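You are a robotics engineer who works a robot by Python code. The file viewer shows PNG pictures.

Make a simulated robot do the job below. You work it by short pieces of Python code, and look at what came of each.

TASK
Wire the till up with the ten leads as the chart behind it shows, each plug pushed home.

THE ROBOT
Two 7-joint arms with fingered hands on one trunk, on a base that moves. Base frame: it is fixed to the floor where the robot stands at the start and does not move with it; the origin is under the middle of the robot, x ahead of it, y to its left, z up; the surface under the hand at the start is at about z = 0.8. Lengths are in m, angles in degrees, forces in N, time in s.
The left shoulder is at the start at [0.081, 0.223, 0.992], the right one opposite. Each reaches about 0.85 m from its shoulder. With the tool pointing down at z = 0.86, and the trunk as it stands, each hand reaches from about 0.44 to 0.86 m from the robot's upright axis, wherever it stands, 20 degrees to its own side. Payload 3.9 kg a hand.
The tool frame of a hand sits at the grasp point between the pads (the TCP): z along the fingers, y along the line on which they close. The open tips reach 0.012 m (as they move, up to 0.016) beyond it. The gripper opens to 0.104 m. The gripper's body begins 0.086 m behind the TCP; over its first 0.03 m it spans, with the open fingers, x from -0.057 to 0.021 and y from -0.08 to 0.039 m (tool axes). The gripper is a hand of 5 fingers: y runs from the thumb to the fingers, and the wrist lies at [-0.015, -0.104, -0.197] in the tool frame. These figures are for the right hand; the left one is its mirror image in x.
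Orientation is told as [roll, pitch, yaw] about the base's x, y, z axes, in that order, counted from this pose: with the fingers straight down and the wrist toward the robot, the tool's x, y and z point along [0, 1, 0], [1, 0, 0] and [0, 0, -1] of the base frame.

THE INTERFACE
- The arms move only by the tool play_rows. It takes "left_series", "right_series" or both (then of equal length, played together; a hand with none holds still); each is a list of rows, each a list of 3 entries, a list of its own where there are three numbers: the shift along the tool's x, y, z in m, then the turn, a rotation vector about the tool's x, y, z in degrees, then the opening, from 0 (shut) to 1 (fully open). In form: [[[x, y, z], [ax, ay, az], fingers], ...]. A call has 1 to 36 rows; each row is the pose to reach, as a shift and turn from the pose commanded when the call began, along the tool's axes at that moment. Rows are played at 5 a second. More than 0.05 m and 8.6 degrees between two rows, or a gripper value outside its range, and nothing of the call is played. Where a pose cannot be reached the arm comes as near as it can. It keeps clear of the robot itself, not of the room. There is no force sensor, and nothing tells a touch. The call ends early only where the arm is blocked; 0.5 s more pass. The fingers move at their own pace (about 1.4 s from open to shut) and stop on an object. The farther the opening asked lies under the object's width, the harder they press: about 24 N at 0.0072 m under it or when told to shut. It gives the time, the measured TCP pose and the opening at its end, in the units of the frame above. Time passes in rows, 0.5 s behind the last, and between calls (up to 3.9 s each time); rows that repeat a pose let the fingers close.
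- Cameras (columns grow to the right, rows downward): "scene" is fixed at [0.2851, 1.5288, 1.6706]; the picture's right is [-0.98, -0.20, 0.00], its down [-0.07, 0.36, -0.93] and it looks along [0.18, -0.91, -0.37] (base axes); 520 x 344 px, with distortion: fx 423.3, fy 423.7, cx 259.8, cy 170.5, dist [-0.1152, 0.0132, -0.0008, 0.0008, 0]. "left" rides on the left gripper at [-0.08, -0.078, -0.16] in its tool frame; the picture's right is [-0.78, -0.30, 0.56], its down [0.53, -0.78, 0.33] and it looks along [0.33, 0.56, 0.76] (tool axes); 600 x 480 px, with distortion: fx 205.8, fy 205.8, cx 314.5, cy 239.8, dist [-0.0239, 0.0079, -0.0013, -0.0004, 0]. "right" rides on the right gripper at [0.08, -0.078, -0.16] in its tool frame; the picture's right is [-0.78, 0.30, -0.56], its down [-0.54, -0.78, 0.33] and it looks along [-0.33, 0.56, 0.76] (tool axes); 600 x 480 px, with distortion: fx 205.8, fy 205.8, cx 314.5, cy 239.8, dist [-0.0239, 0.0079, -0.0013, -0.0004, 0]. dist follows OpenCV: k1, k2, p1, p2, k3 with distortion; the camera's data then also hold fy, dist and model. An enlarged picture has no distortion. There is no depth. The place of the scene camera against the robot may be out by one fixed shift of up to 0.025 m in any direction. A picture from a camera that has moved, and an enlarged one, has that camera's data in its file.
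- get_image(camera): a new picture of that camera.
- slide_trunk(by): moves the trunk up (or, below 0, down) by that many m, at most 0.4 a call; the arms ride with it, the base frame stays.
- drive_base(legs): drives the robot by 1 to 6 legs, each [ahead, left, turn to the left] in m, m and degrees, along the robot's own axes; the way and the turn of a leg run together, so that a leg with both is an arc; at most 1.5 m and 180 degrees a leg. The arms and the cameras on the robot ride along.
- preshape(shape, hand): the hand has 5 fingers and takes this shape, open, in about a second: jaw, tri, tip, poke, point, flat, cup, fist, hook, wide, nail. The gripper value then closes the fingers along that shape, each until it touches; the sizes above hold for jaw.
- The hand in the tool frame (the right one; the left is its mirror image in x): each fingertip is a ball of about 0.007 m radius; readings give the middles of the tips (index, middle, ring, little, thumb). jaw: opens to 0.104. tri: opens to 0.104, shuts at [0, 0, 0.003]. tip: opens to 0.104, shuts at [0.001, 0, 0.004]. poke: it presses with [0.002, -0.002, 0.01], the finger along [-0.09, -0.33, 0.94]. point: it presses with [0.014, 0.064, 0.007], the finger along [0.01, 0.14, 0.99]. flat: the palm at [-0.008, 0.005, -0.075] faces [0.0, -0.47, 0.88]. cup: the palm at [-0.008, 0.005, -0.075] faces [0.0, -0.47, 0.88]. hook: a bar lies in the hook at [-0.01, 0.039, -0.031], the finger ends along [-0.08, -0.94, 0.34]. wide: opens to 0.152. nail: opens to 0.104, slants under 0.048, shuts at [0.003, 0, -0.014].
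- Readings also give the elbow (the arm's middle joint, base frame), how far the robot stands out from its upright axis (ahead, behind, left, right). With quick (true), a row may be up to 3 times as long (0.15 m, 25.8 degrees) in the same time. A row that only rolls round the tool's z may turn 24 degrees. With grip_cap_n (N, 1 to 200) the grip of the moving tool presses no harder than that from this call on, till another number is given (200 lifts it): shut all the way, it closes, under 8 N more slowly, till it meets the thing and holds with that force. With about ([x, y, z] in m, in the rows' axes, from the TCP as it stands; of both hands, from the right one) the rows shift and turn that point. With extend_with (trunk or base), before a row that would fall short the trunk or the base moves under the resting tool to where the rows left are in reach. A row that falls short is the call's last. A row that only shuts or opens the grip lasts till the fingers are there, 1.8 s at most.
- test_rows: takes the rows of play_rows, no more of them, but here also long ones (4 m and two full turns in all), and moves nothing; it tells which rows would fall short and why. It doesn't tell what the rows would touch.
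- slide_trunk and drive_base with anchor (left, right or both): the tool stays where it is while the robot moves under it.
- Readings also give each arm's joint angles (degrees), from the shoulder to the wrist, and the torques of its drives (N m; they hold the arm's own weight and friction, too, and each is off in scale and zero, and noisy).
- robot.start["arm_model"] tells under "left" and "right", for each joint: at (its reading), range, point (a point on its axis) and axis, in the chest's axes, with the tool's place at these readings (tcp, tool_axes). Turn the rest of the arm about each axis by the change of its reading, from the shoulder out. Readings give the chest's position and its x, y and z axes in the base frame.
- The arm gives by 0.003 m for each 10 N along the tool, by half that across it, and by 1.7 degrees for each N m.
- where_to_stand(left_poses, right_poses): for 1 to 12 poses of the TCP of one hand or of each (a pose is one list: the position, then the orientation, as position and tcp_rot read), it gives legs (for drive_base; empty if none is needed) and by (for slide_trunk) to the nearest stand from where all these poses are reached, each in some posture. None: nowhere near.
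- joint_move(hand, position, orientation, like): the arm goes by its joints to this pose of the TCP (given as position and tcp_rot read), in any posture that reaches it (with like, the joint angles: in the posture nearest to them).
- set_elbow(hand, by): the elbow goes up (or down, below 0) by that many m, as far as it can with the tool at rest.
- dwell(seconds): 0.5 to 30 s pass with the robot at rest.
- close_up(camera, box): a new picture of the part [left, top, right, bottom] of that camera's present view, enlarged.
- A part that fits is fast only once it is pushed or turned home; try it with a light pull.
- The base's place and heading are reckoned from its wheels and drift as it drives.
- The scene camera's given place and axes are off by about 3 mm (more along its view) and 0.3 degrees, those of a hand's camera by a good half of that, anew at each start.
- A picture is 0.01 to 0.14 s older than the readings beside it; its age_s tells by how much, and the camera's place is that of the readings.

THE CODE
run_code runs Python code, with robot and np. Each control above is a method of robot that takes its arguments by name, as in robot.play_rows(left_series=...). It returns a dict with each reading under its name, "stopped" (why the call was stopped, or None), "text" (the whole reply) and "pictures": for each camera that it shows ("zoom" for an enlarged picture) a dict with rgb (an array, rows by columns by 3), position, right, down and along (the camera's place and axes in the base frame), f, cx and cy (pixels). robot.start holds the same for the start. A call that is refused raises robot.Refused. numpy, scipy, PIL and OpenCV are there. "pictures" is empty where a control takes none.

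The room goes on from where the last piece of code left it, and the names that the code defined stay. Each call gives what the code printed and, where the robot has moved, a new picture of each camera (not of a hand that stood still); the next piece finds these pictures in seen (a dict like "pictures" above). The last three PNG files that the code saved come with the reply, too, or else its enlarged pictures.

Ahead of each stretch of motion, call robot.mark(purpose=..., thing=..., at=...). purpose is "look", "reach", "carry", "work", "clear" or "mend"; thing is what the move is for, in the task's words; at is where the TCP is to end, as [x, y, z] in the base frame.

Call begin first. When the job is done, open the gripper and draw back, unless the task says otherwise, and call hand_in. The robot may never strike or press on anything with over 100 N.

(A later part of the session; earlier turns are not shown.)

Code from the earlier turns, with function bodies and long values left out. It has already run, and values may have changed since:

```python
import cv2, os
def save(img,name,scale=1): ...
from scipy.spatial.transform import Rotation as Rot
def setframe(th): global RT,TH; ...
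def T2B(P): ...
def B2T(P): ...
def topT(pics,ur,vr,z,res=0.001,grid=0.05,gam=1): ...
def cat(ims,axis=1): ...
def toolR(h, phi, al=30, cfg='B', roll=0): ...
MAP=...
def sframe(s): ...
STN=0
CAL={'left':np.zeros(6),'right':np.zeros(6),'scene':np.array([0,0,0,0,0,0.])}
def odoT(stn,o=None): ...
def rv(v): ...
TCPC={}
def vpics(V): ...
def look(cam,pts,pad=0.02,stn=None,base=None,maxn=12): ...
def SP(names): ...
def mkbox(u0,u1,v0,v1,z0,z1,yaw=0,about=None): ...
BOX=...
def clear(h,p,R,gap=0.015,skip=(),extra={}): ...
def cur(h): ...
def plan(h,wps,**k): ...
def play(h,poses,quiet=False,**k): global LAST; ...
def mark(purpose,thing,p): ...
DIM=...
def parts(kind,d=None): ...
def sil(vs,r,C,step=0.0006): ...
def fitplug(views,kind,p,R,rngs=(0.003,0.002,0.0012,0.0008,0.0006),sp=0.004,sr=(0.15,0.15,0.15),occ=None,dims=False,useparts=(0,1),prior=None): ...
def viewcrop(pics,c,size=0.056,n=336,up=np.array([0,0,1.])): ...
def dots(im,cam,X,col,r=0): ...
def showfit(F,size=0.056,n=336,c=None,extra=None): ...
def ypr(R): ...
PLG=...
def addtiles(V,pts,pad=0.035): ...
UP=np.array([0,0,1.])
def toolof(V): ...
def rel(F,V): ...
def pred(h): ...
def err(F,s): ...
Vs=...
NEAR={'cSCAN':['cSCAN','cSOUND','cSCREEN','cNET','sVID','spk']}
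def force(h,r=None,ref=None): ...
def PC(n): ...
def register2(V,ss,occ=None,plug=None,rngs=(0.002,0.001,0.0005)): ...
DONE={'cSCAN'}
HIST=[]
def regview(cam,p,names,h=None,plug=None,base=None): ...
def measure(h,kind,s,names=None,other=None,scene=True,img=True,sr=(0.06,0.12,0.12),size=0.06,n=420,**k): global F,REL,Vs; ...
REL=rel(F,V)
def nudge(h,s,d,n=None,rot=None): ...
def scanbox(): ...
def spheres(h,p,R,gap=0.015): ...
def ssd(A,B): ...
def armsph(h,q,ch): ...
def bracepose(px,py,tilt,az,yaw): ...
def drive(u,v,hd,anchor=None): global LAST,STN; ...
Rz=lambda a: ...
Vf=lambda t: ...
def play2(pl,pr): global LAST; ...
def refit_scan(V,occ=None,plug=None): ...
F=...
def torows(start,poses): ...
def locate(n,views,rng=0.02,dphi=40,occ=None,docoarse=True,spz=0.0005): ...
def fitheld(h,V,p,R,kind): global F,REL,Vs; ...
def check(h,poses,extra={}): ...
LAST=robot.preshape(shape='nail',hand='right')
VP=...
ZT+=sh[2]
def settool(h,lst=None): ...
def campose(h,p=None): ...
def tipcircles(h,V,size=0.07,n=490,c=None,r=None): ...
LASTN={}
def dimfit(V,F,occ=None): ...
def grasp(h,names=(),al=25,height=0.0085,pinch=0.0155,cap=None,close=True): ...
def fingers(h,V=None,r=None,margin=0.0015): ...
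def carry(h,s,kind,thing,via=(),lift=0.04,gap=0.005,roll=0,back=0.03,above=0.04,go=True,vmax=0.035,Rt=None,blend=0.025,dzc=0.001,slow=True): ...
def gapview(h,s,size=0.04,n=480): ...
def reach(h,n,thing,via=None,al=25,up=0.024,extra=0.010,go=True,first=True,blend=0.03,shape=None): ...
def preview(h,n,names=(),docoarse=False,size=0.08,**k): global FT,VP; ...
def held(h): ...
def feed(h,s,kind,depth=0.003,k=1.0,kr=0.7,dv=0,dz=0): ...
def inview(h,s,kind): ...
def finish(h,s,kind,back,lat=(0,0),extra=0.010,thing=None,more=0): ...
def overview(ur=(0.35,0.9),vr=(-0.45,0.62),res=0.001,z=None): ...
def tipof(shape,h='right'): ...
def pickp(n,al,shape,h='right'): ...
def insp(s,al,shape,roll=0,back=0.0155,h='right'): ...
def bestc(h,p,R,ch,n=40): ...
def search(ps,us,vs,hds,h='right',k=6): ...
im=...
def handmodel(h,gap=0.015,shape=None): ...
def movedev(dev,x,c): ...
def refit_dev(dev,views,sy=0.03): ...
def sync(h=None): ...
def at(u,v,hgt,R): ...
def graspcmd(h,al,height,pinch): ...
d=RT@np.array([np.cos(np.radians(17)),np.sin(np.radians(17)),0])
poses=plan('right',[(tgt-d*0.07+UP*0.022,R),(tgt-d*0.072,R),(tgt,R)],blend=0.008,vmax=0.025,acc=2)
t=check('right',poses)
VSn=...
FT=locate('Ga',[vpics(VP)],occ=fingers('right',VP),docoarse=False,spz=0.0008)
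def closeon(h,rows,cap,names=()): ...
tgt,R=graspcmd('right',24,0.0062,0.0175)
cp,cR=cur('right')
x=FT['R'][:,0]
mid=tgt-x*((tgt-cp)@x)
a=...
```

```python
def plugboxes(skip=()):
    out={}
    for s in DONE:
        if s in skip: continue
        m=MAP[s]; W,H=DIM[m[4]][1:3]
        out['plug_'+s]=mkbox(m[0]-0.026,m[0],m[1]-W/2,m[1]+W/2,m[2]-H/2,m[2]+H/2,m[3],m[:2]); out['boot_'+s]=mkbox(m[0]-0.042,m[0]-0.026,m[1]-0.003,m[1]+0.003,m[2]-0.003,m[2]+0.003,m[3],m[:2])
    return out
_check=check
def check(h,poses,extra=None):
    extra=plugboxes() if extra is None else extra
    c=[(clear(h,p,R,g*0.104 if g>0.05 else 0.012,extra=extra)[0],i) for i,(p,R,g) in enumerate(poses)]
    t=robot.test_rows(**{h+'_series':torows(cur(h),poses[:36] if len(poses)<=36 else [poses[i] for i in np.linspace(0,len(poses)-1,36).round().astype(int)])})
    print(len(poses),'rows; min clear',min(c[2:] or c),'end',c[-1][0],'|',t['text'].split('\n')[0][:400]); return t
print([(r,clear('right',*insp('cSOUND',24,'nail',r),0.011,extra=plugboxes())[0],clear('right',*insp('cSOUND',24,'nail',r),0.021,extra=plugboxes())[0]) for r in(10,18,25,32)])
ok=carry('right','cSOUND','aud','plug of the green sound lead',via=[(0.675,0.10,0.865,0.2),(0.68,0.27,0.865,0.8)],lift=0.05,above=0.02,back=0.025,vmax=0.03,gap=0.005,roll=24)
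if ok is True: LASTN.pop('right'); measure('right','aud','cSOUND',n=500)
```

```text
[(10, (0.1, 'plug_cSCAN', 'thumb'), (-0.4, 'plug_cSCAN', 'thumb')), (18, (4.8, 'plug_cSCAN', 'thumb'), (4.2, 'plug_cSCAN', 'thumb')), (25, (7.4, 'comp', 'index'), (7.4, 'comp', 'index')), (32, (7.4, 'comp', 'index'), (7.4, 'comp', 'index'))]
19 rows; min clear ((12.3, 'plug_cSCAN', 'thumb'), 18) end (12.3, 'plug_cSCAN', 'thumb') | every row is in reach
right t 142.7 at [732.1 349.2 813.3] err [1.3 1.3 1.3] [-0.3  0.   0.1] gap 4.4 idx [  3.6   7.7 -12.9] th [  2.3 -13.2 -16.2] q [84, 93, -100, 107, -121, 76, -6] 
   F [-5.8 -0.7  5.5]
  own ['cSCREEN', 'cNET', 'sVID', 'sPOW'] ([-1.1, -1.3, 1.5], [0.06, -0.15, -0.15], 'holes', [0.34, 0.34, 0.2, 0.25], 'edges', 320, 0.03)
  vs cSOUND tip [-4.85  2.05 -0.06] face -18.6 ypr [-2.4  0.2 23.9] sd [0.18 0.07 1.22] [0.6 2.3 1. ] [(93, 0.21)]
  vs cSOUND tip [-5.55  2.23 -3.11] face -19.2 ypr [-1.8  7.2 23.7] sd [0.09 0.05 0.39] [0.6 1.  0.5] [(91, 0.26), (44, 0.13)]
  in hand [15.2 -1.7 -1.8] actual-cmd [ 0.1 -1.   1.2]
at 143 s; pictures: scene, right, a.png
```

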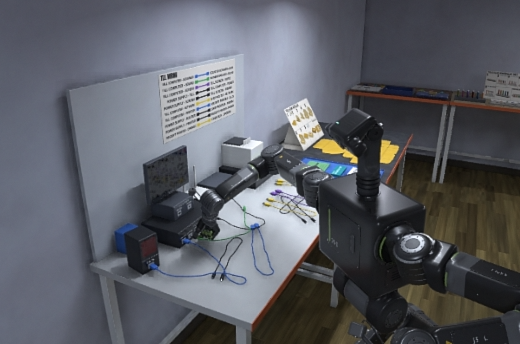

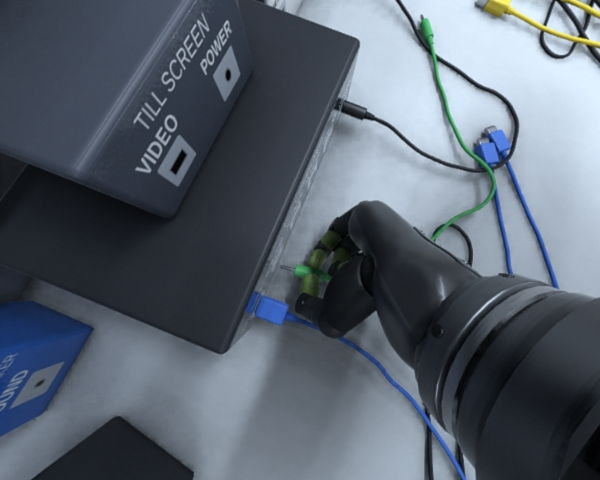

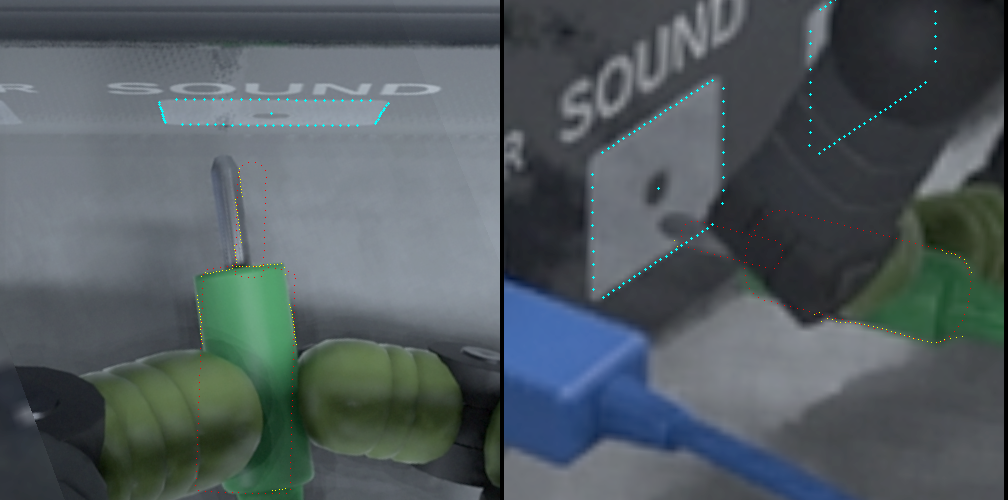

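```python
def vpose(V,cal=None,n=None,o=None):
    c=CAL[V['cam']] if cal is None else cal; n=V['n'] if n is None else n
    p=V['pos']+V['R']@c[:3]; R=V['R']@rv(c[3:])
    if V['cam']!='scene':
        tcp=p+R@TCPC[V['cam']]; N=rv(n[3:]); p=tcp+N@(p-tcp)+n[:3]; R=N@R
        Ro,to=odoT(V['stn'],o); p=Ro@p+to; R=Ro@R
    else: p=p+n[:3]
    return p,R
def fscore(F): return sum(float(np.exp(-(e['r']/0.00012)**2).sum()) for e in F['E'][0])
def multifit(v,kind,p,R,occ,yaws=(0,-7,7),pitches=(0,),**k):
    best=None; piv=p-R[:,0]*0.016
    for y in yaws:
        for pt in pitches:
            D=R@rv(np.radians([0,pt,y]))@R.T; G=fitplug([v],kind,piv+D@(p-piv),D@R,occ=occ,prior=(p,R),**k); G['score']=fscore(G)
            if best is None or G['score']>best['score']+2: best=G
    return best
def measure(h,kind,s,names=None,other=None,scene=True,img=True,sr=(0.06,0.12,0.15),size=0.06,n=420,reuse=False,yaws=(0,-7,7),**k):
    global F,Vs,REL
    p,R=pred(h); V,names=regview(h,np.array([p+R[:,0]*0.003,p-R[:,0]*0.016]),names or NEAR[s]); Vs=[V]
    for it in range(2):
        tp,tR=toolof(V); G=dict(kind=kind,p=tp+tR@REL[0],R=tR@REL[1]); occ=fingers(h,V)
        rg=register2(V,[x for x in names if x==s or x in V['obs']],occ,G,rngs=(0.002,0.001,0.0005) if it==0 else (0.0005,))
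    print('  own',list(V['obs']),rg[0],rg[1],rg[-2:]); LASTN[h]=(STN,V['n'].copy())
    tp,tR=toolof(V); pr=(tp+tR@REL[0],tR@REL[1]); occ=fingers(h,V); F=multifit(vpics(V),kind,*pr,occ,yaws=yaws,sr=sr,sp=0.002,**k); e=err(F,s)
    if scene:
        W=look('scene',p-R[:,0]*0.006,0.026); W['obs']={}; oc2=fingers(h,V,margin=0.0025)
        try: rg=register2(W,[s],oc2,F,rngs=(0.0015,0.001)); print('  scene',rg[0],rg[-2:])
        except Exception as ex: W['n']=np.zeros(6)
        if len(W.get('PY',[]))<15: W['n']=np.zeros(6)
        Vs.append(W)
    if other:
        Vo,nn=regview(other,p-R[:,0]*0.004,names); print('  other',list(Vo['obs']),register2(Vo,[x for x in nn if x==s or x in Vo['obs']],occ,F)); Vs.append(Vo)
    if len(Vs)>1:
        k2={**k,'rngs':(0.002,0.0012,0.0006)}
        F=fitplug([vpics(v) for v in Vs],kind,F['p'],F['R'],occ=fingers(h,V,margin=0.0005),sr=sr,sp=0.002,prior=pr,**k2); e=err(F,s)
    REL=rel(F,V); HIST.append((s,LAST,F,Vs))
    print('  in hand',(REL[0]*1000).round(1),'actual-cmd',(B2T(tp-cur(h)[0])*1000).round(1))
    if img: save(showfit(F,size,n,c=F['p']-F['R'][:,0]*0.002,extra=SP([s])),'a.png')
    return e
REL=(np.array([0.0166,0.0,-0.0035]),REL[1]); REL=(REL[0],toolR('right',0,24).T@RT)
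measure('right','aud','cSOUND',n=500,yaws=(0,5,10))
```

```text
own ['cSCREEN', 'cNET', 'cPRN', 'sVID', 'sPOW'] [-1.2, -1.4, 1.7] [0.05, 0.06, -0.17] (384, 0.018)
  vs cSOUND tip [-5.42  5.9  -0.16] face -19.0 ypr [ 8.8 -4.3 23.6] sd [0.09 0.03 0.58] [0.6 1.2 0.6] [(145, 0.06)]
  scene [-0.4, -0.1, -0.1] (48, 0.019)
  vs cSOUND tip [-5.48  5.87 -0.32] face -19.1 ypr [ 8.6 -0.  23.8] sd [0.04 0.02 0.1 ] [0.6 0.3 0.2] [(165, 0.06), (77, 0.15)]
  in hand [15.6 -3.3 -1.6] actual-cmd [-0.2 -1.3  1.6]
at 143 s; pictures: a.png
```

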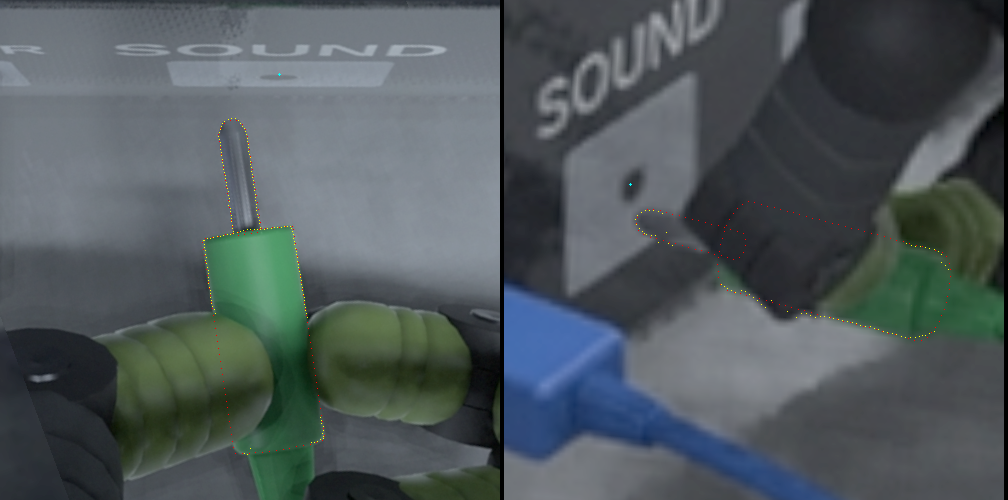

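```python
def align(h,s,kind,gap=0.002,kr=0.8):
    c,Rs=sframe(s); l=DIM[kind][3]; tip=F['p']+F['R'][:,0]*l; cp,cR=cur(h)
    w=np.cross(F['R'][:,0],Rs[:,0]) if kind in('bar','aud') else Rot.from_matrix(Rs@F['R'].T).as_rotvec()
    D=rv(w*kr); return plan(h,[(c-Rs[:,0]*gap+D@(cp-tip),D@cR)],vmax=0.008,wmax=4.5,acc=1)
mark('work','plug of the green sound lead',cur('right')[0]+RT[:,0]*0.019)
play('right',align('right','cSOUND','aud',0.0025,0.75),grip_cap_n=200)
measure('right','aud','cSOUND',n=500,yaws=(0,-5,5))
```

```text
right t 144.1 at [734.4 345.7 812.7] err [0.6 0.7 0.3] [ 0.  -0.1  0.2] gap 3.9 idx [  4.7   7.3 -13.1] th [  2.8 -11.9 -15.1] q [83, 92, -99, 106, -120, 79, 0] 
   F [-4.2 -0.1  3.5]
  own ['sVID', 'sPOW'] [-0.3, -1.1, 1.8] [0.07, 0.09, 0.1] (192, 0.014)
  vs cSOUND tip [-1.03 -0.52 -0.66] face -14.8 ypr [ 1.4 -0.7 23.9] sd [0.1  0.04 0.68] [0.6 1.4 0.7] [(145, 0.07)]
  scene [-0.5, -0.0, -0.0] (37, 0.025)
  vs cSOUND tip [-1.22 -0.51  1.22] face -15.0 ypr [ 1.4 -3.9 23.9] sd [0.05 0.02 0.27] [0.6 0.7 0.4] [(161, 0.07), (48, 0.2)]
  in hand [17.3 -3.3 -2.2] actual-cmd [-0.3 -1.   0.8]
at 144 s; pictures: scene, right, a.png
```

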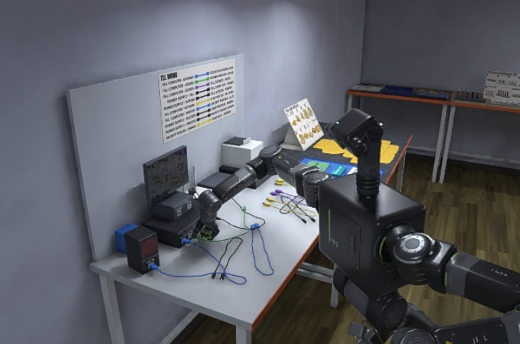

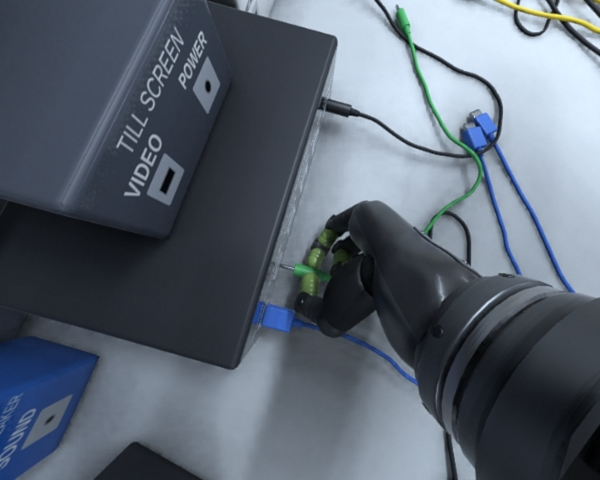

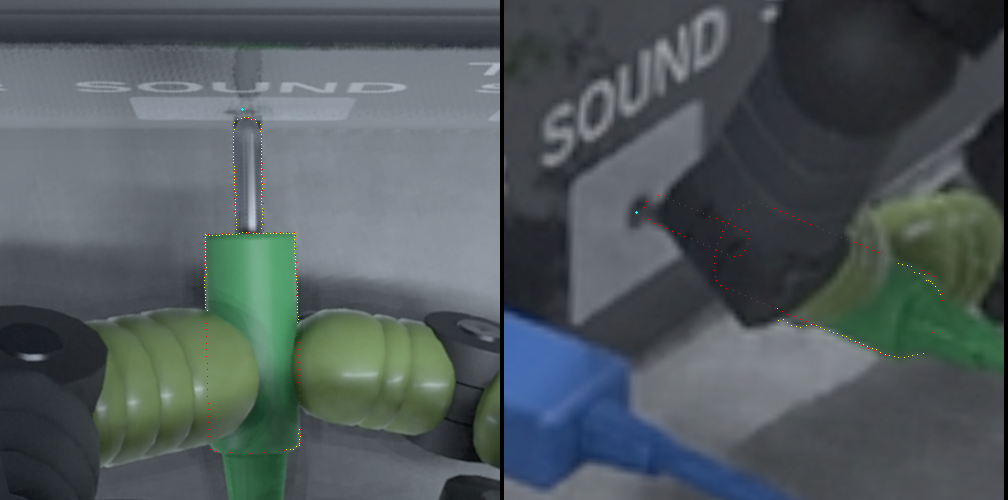

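```python
def tipview(V,s,kind,size=0.022,n=440,ref=None):
    c,Rs=sframe(s); v=vpics(V); im,cam=viewcrop(v,c-Rs[:,0]*0.004,size,n); im=np.ascontiguousarray(cv2.normalize(im,None,0,255,cv2.NORM_MINMAX)); G=ref or F
    vs,r=parts(kind)[1]; A,B,t,nn=sil(vs,r,G['R'].T@(cam['position']-G['p']),0.0005); dots(im,cam,(vs[A]*(1-t)[:,None]+vs[B]*t[:,None])@G['R'].T+G['p'],(255,0,0),1); dots(im,cam,c,(0,255,255),2); return im
save(tipview(Vs[1],'cSOUND','aud'),'a.png')
```

```text
at 144 s; pictures: a.png
```

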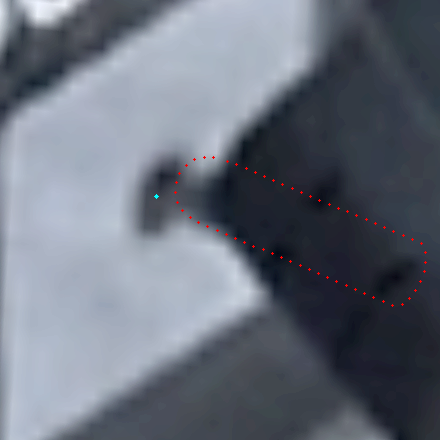

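```python
RFREE=LAST
play('right',feed('right','cSOUND','aud',depth=0.008,kr=0.6,dz=0.0007)); print(force('right',LAST,RFREE)[0])
save(inview('right','cSOUND','aud'),'a.png')
```

```text
right t 145.8 at [741.  346.9 814.3] err [-1.7  1.1  1.3] [ 0.1 -0.3 -0. ] gap 3.2 idx [  3.6   8.2 -13.1] th [  2.9 -11.3 -16.8] q [84, 90, -98, 102, -116, 80, -3] 
   F [ 0.7 -0.6  3.2]
[ 4.7 -0.7 -0. ]
at 146 s; pictures: scene, right, a.png
```

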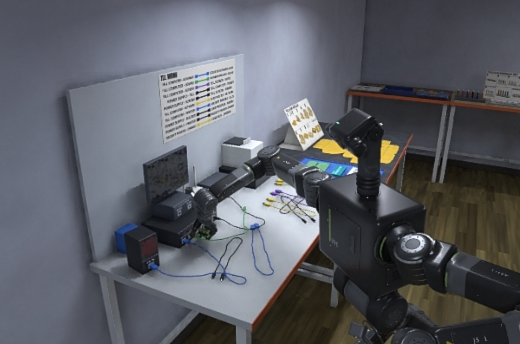

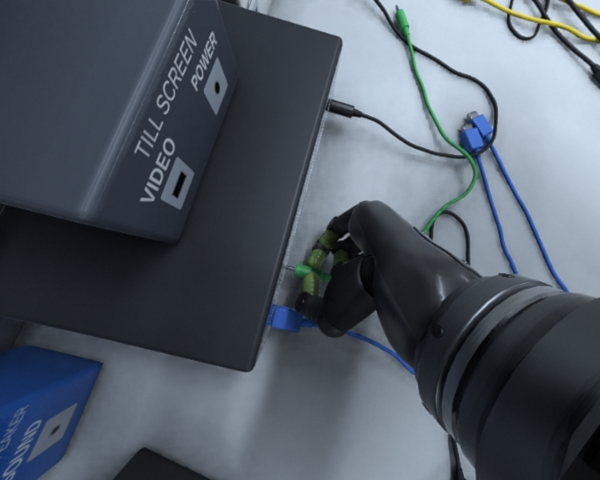

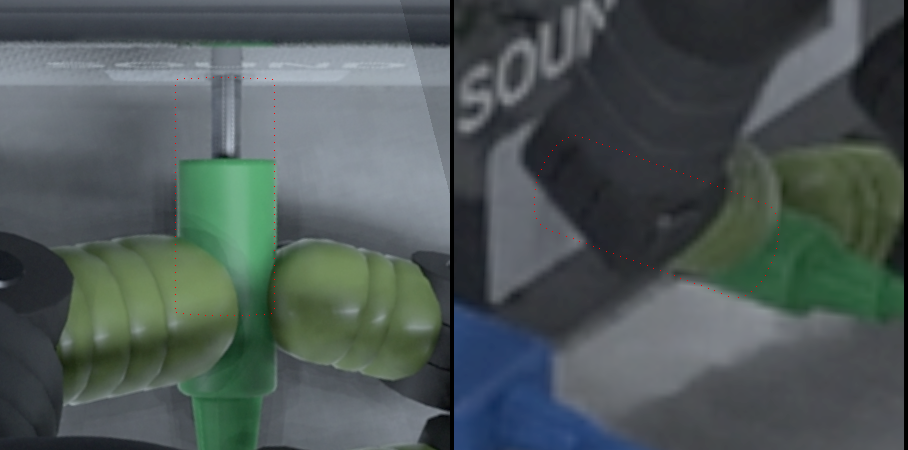

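```python
play('right',nudge('right','cSOUND',[14.5,0.3,0.0],n=5)); print(force('right',LAST,RFREE)[0])
save(inview('right','cSOUND','aud'),'a.png')
```

```text
right t 147.2 at [752.4 348.2 815.6] err [-4.8  2.   2.6] [-0.1  0.2  0. ] gap 2.4 idx [  3.6   8.2 -13.1] th [  0.5 -11.3 -15.2] q [84, 89, -98, 99, -115, 80, -5] 
   F [7.4 0.2 3.9]
[11.3  0.1  0.8]
at 147 s; pictures: scene, right, a.png
```

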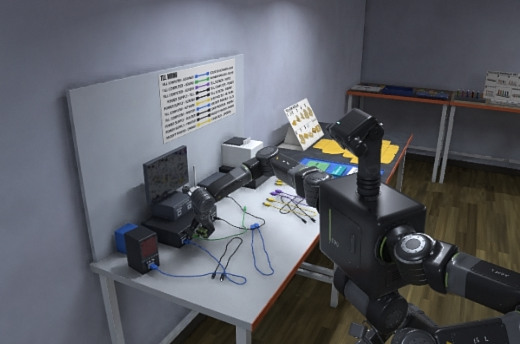

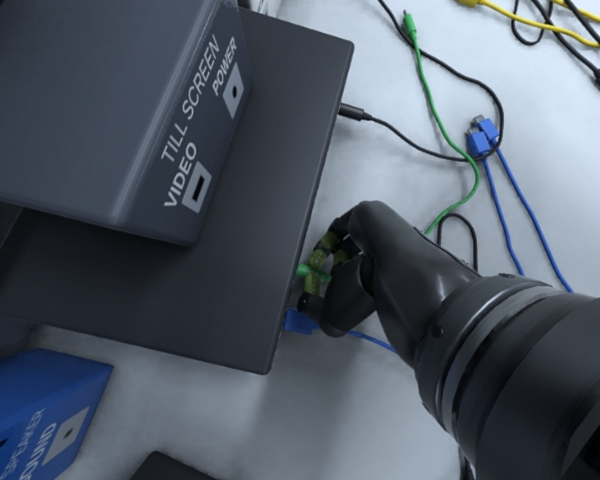

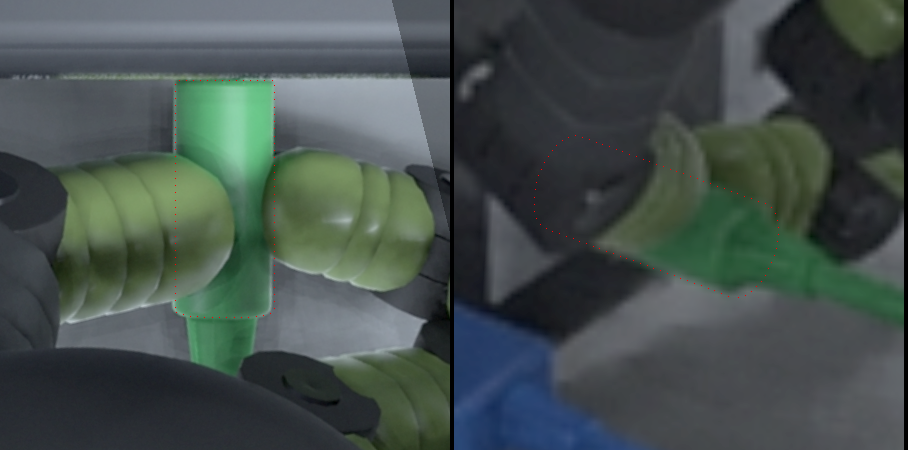

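```python
finish('right','cSOUND','aud',9,(0.8,1.0),thing='the computer SOUND socket')
a=inview('right','cSOUND','aud')
Vt=look('right',T2B([[0.69,0.02,0.805],[0.66,0.06,0.805],[0.62,0.1,0.805],[0.58,0.125,0.805]]),0.05); Vt['n']=LASTN['right'][1]; Vsc=look('scene',T2B([[0.69,0.02,0.805],[0.6,0.12,0.805]]),0.07)
save(cat([a,cat([topT(vpics(Vt),[0.53,0.77],[-0.07,0.19],ZT+0.005,res=0.0005,grid=0.02,gam=0.8),viewcrop(vpics(Vsc),T2B([0.67,0.03,0.805]),0.16,480)[0]])],0),'a.png')
```

```text
right t 148.3 at [750.9 348.4 814.8] err [2.8 1.4 0.8] [-0.   0.   0.1] gap 2.4 idx [  3.6   8.2 -13.1] th [  3.  -11.7 -14.8] q [84, 90, -98, 100, -116, 80, -4] 
   F [-5.5  0.7  4.5]
right t 149.9 at [748.9 348.5 814.8] err [0.7 1.5 0.8] [-0.   0.   0.1] gap 21.7 idx [  3.1  18.7 -13.8] th [  3.1 -17.6 -14.2] q [84, 90, -98, 100, -116, 80, -4] 
   F [-4.8 -0.4  4.6]
  pull was [-0.7  1.1 -0.1] push was [12.2  0.5 -0.7]
at 150 s; pictures: scene, right, a.png
```

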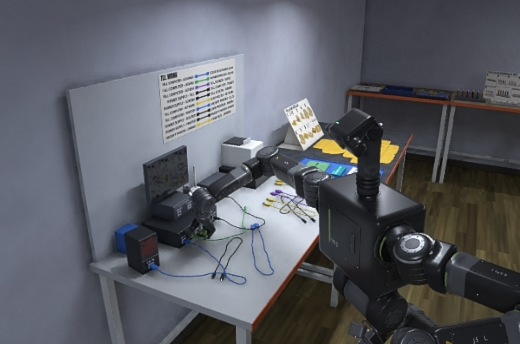

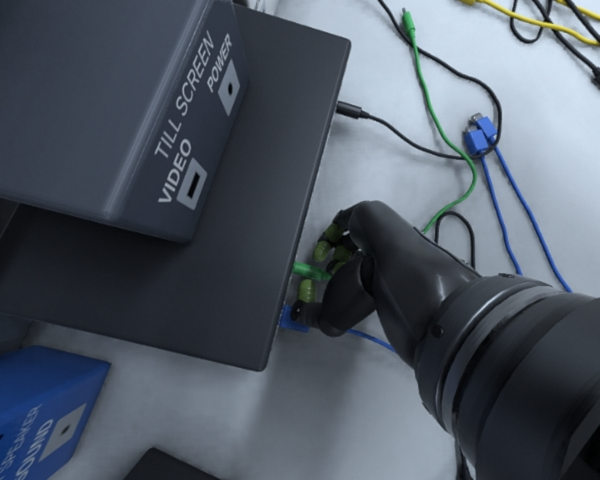

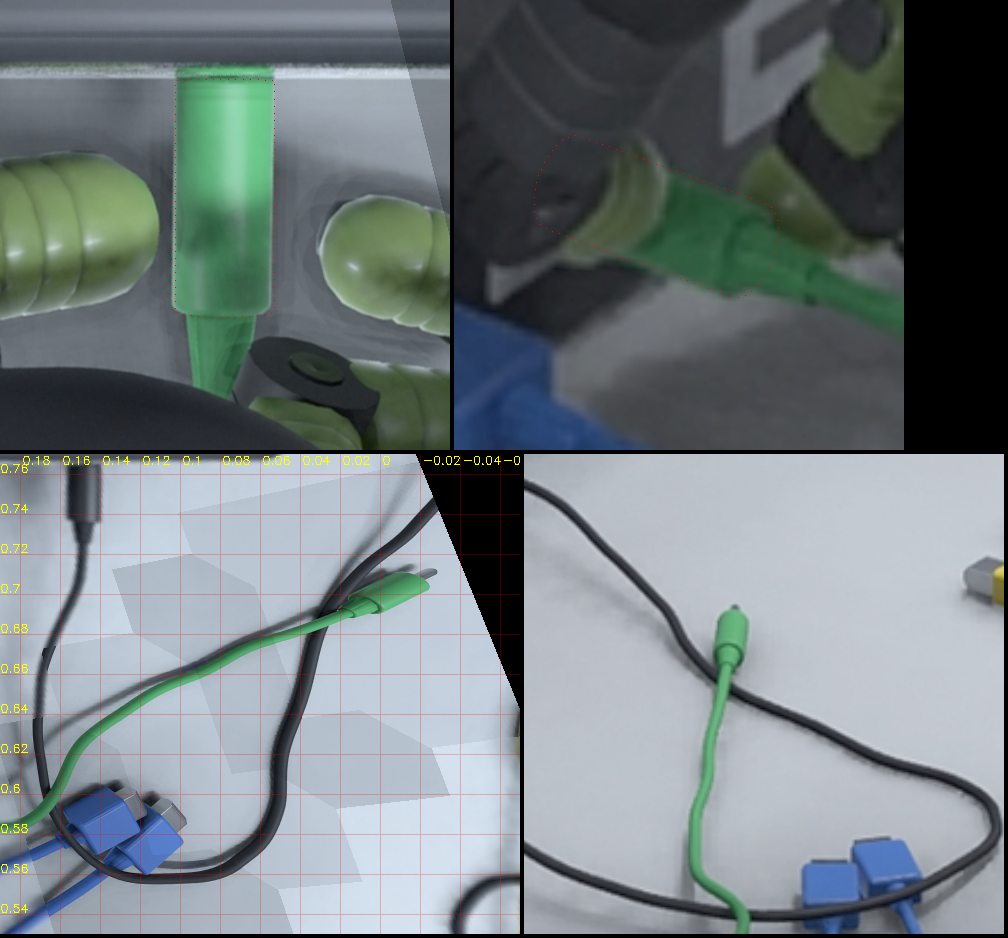

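```python
import inspect
names="zoom save cat tiles look addtiles vpics topT frontT viewcrop overview observe register register2 regview bundle refit_dev movedev sframe SP PC locate dimfit fitplug multifit showfit tipview homecheck gapview inview err toolR tipof pickp insp bestc search chestat clear plugboxes check plan play play2 cur sync status force drive reach preview grasp graspcmd closeon held carry measure align feed nudge release finish mark".split()
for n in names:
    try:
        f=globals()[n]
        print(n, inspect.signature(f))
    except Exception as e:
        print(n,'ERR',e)
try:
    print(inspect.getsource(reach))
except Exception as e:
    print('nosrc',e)
```

```text
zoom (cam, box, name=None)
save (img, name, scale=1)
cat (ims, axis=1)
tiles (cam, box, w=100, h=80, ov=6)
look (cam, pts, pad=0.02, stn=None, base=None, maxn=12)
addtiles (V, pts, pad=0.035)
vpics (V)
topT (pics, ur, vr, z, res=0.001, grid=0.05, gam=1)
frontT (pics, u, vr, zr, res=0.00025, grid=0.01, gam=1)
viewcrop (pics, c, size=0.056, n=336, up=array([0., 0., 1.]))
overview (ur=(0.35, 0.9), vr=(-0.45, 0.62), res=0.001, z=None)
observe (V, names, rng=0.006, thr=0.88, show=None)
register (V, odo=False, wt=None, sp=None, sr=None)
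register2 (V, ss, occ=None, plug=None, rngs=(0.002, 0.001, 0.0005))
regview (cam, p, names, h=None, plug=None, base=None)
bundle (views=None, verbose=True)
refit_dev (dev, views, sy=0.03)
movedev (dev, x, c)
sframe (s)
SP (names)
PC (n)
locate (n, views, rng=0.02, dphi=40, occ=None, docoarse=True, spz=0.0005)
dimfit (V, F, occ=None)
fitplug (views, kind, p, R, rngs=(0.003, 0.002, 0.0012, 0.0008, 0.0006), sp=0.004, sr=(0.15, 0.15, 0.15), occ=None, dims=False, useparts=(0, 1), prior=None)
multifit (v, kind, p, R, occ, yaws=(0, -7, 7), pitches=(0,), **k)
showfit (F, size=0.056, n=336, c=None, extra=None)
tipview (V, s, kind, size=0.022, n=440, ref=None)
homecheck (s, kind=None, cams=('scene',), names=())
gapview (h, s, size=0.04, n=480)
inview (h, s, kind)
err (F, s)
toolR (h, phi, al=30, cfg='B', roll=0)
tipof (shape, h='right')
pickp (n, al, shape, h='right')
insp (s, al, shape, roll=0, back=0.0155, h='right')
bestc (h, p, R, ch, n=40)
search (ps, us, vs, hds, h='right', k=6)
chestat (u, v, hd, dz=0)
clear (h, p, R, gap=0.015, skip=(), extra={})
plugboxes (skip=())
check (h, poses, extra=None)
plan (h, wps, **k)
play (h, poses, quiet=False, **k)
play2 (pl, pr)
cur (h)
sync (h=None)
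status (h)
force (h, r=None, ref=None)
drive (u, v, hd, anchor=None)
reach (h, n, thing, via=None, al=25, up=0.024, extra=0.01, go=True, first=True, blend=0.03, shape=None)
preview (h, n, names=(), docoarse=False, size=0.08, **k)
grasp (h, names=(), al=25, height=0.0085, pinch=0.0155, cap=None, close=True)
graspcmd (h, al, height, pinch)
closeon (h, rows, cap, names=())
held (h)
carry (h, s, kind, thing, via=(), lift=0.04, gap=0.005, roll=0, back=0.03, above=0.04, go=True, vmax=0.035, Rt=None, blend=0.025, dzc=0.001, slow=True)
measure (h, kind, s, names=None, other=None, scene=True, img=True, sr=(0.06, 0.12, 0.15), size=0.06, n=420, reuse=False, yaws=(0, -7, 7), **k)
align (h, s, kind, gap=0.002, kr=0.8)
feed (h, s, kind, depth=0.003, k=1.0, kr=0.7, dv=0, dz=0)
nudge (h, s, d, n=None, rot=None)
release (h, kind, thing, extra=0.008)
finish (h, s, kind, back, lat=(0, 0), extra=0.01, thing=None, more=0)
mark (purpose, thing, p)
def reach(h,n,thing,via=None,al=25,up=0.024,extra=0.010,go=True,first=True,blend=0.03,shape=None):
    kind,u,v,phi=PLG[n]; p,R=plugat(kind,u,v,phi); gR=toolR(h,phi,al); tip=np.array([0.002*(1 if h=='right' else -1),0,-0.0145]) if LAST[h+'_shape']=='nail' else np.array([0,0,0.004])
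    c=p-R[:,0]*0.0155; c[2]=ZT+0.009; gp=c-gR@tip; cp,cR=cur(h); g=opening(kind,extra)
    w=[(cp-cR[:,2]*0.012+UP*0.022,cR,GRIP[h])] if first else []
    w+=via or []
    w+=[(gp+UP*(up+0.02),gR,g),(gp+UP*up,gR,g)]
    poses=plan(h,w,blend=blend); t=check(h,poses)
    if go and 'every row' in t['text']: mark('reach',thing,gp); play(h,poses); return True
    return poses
at 150 s; pictures: none, as the robot has not moved
```

```python
print(DIM); print(PLG); print({k:np.round(v,4).tolist() if not isinstance(v,dict) else v for k,v in BOX.items()}); print(NEAR)
print(MAP)
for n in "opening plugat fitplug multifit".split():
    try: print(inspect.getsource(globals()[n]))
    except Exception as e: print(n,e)
im=overview()
print(type(im))
```

```text
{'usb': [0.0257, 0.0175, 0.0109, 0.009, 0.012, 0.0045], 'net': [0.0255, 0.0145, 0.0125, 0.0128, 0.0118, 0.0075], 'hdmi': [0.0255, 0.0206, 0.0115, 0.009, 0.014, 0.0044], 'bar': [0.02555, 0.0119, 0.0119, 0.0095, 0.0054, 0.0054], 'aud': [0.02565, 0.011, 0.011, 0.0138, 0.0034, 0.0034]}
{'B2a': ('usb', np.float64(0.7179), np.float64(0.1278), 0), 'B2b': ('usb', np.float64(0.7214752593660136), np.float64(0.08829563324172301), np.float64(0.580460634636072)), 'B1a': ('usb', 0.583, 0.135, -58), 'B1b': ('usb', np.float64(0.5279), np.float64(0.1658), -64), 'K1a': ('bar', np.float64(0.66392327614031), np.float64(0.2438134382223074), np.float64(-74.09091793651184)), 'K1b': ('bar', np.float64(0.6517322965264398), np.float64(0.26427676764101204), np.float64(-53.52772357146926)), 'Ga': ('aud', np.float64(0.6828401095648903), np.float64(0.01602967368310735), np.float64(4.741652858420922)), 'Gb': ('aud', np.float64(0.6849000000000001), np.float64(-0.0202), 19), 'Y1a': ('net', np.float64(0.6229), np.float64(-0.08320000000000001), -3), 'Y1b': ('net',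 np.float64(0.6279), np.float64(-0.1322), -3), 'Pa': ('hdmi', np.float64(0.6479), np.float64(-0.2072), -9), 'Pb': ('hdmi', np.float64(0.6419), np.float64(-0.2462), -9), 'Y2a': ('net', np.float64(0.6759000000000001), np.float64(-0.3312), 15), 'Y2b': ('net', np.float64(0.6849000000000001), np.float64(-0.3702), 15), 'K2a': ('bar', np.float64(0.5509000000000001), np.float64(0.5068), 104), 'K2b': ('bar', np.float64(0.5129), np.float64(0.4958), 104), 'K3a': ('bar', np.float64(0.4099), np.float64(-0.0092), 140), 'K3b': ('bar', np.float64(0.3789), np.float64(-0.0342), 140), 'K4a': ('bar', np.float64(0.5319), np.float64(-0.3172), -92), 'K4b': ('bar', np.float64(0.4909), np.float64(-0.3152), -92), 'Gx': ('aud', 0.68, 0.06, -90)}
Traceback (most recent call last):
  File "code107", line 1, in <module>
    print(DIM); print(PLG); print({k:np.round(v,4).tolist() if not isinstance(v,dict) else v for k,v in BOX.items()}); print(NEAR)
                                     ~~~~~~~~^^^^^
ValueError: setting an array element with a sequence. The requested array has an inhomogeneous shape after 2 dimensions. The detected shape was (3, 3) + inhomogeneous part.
at 150 s; pictures: none, as the robot has not moved
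```

```python
for k,b in BOX.items():
    print(k,np.round(b[0],3),np.round(b[2],3),round(np.degrees(np.arctan2(b[1][1,0],b[1][0,0])),1))
print(NEAR); print({k:[round(x,4) if not isinstance(x,str) else x for x in v] for k,v in MAP.items()})
VO,im=overview()
save(im,'ov.png')
save(robot.get_image(camera='scene')['pictures']['scene']['rgb'],'sc.png',2)
save(robot.get_image(camera='right')['pictures']['right']['rgb'],'rt.png',1.5)
```

```text
comp [0.862 0.276 0.839] [0.099 0.136 0.035] 0.0
stand [0.881 0.276 0.908] [0.05  0.067 0.034] 0.0
mon [0.901 0.276 1.041] [0.013 0.13  0.09 ] 0.0
router [0.91  0.056 0.835] [0.042 0.057 0.031] 0.0
ant1 [0.951 0.099 0.924] [0.008 0.01  0.057] 0.0
ant2 [0.951 0.013 0.924] [0.008 0.01  0.057] 0.0
psu [ 0.91  -0.109  0.838] [0.062 0.088 0.034] -0.4
cash [ 0.862 -0.356  0.844] [0.106 0.135 0.04 ] 0.0
printer [ 0.884 -0.328  0.943] [0.084 0.068 0.058] 0.0
scanner [0.807 0.571 0.867] [0.043 0.038 0.069] -12.4
speaker [0.934 0.506 0.848] [0.033 0.035 0.045] 0.0
panel [0.986 0.064 1.152] [0.013 0.595 0.349] 0.0
table [0.661 0.061 0.77 ] [0.338 0.592 0.029] 0.0
{'cSCAN': ['cSCAN', 'cSOUND', 'cSCREEN', 'cNET', 'sVID', 'spk'], 'scan': ['scan', 'spk'], 'cPOW': ['cPOW', 'cPRN', 'cNET', 'rNET', 'rPOW', 'sPOW'], 'cPRN': ['cPRN', 'cNET', 'cSCREEN', 'cPOW', 'rNET', 'rPOW', 'sPOW'], 'cNET': ['cNET', 'cSCREEN', 'cPRN', 'sPOW', 'sVID', 'rPOW'], 'cSCREEN': ['cSCREEN', 'cNET', 'cPRN', 'sPOW', 'sVID'], 'cSOUND': ['cSOUND', 'cSCREEN', 'cNET', 'cPRN', 'sVID', 'sPOW'], 'pTILL': ['pTILL', 'pSCREEN', 'pROUTER', 'pPRN', 'rPOW'], 'pSCREEN': ['pSCREEN', 'pROUTER', 'pPRN', 'prDATA'], 'pROUTER': ['pROUTER', 'pSCREEN', 'pPRN', 'prDATA'], 'pPRN': ['pPRN', 'pSCREEN', 'pROUTER', 'prDATA'], 'rNET': ['rNET', 'rPOW', 'pSCREEN', 'pROUTER'], 'rPOW': ['rPOW', 'rNET', 'pSCREEN',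 'pROUTER'], 'sVID': ['sVID', 'sPOW', 'rPOW'], 'sPOW': ['sPOW', 'sVID'], 'prDATA': ['prDATA', 'prPOW', 'prOPEN'], 'prPOW': ['prPOW', 'prDATA', 'prOPEN'], 'prOPEN': ['prOPEN', 'prPOW', 'prDATA', 'cash'], 'cash': ['cash', 'prOPEN', 'prPOW'], 'spk': ['spk']}
{'cSCAN': [0.7633, 0.3867, 0.8227, 0, 'usb'], 'cSOUND': [0.7632, 0.3428, 0.8227, 0, 'aud'], 'cSCREEN': [0.7631, 0.2988, 0.8227, 0, 'hdmi'], 'cNET': [0.763, 0.2548, 0.8227, 0, 'net'], 'cPRN': [0.7629, 0.2109, 0.8227, 0, 'usb'], 'cPOW': [0.7628, 0.1669, 0.8227, 0, 'bar'], 'sVID': [0.833, 0.3116, 0.8927, 0, 'hdmi'], 'sPOW': [0.8329, 0.2417, 0.8926, 0, 'bar'], 'rNET': [0.8684, 0.083, 0.8227, 0, 'net'], 'rPOW': [0.8683, 0.0271, 0.8227, 0, 'bar'], 'pTILL': [0.849, -0.0471, 0.8227, np.float64(-0.4126), 'bar'], 'scan': [0.7653, 0.5807, 0.8227, -12.4, 'usb'], 'spk': [0.9011, 0.5056, 0.8227, 0, 'aud'], 'pSCREEN': [0.8487, -0.0911, 0.8227, np.float64(-0.4126), 'bar'], 'pROUTER': [0.8483, -0.1351, 0.8227, np.float64(-0.4126), 'bar'], 'pPRN': [0.8479, -0.1791, 0.8227, np.float64(-0.4126), 'bar'], 'prDATA': [0.798, -0.2808, 0.9074, 0, 'usb'], 'prPOW': [0.7979, -0.3248, 0.9074, 0, 'bar'], 'prOPEN': [0.798, -0.3687, 0.9074, 0, 'net'], 'cash': [0.7578, -0.4444, 0.8227, 0, 'net']}
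at 150 s; pictures: ov.png, sc.png, rt.png
```

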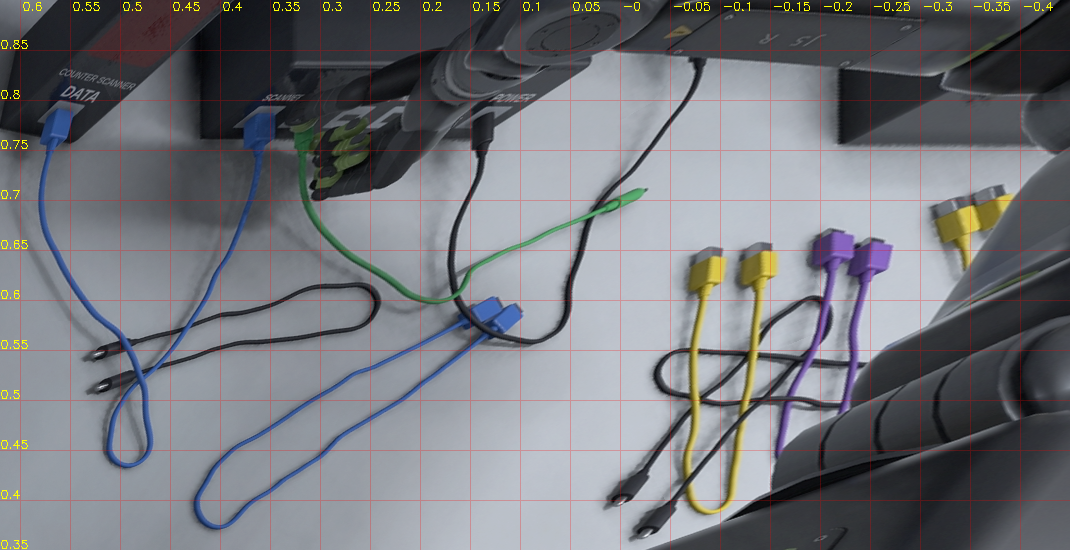

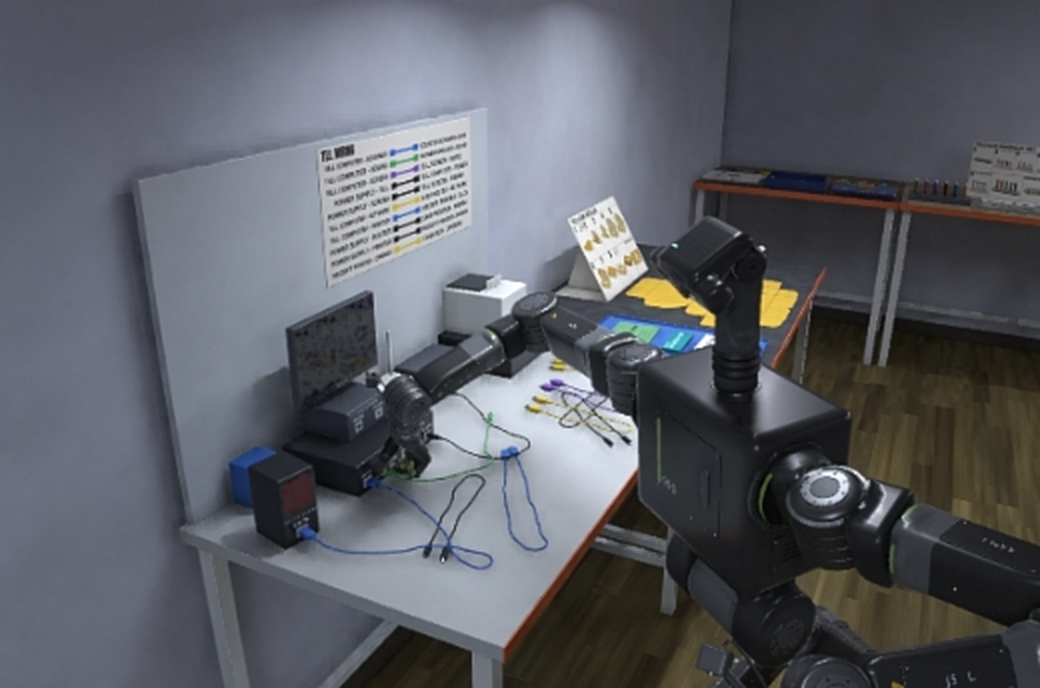

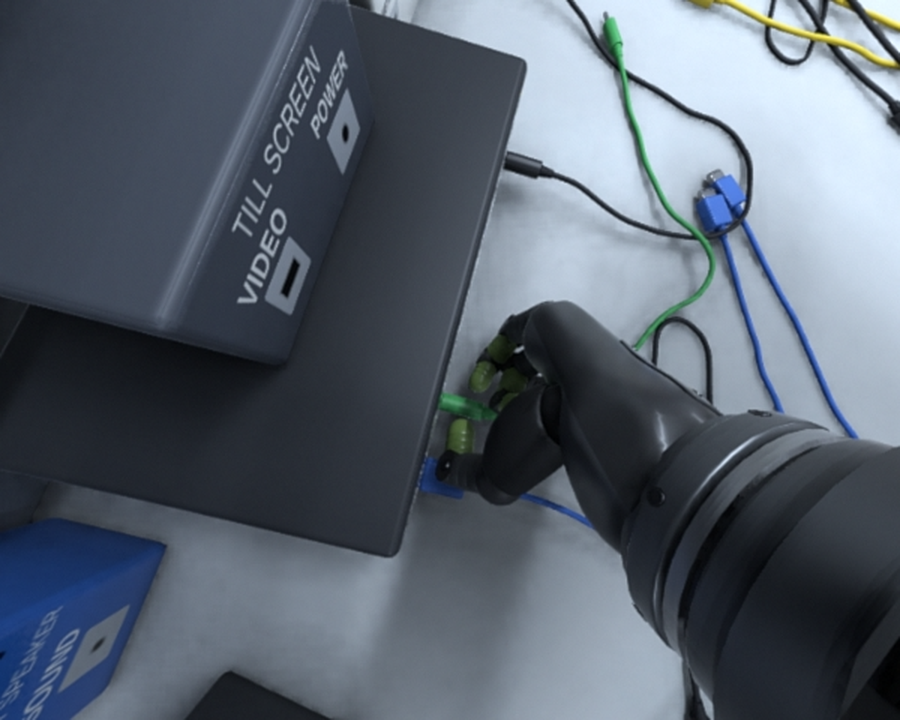

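```python
PLG['Gb']=('aud',0.701,-0.006,-70)
W=look('scene',PC('Gb'),0.05); V,_=regview('right',PC('Gb'),['sPOW','sVID']); addtiles(V,np.array([PC('Gb')]),0.06)
FT=locate('Gb',[vpics(W),vpics(V)],rng=0.015,dphi=25,spz=0.002)
a=topT(vpics(V),(0.63,0.78),(-0.08,0.08),ZT+0.004,res=0.0003,grid=0.02,gam=0.8)
b=topT(vpics(W),(0.63,0.78),(-0.08,0.08),ZT+0.004,res=0.0003,grid=0.02,gam=0.8)
save(cat([a,b]),'a.png'); save(showfit(FT,0.08,400),'b.png')
```

```text
Gb score 0.85 centre [699.8  -1.7 804. ] ypr [-66.   2.  -0.] [(87, 0.33), (181, 0.11)]
at 150 s; pictures: a.png, b.png
```

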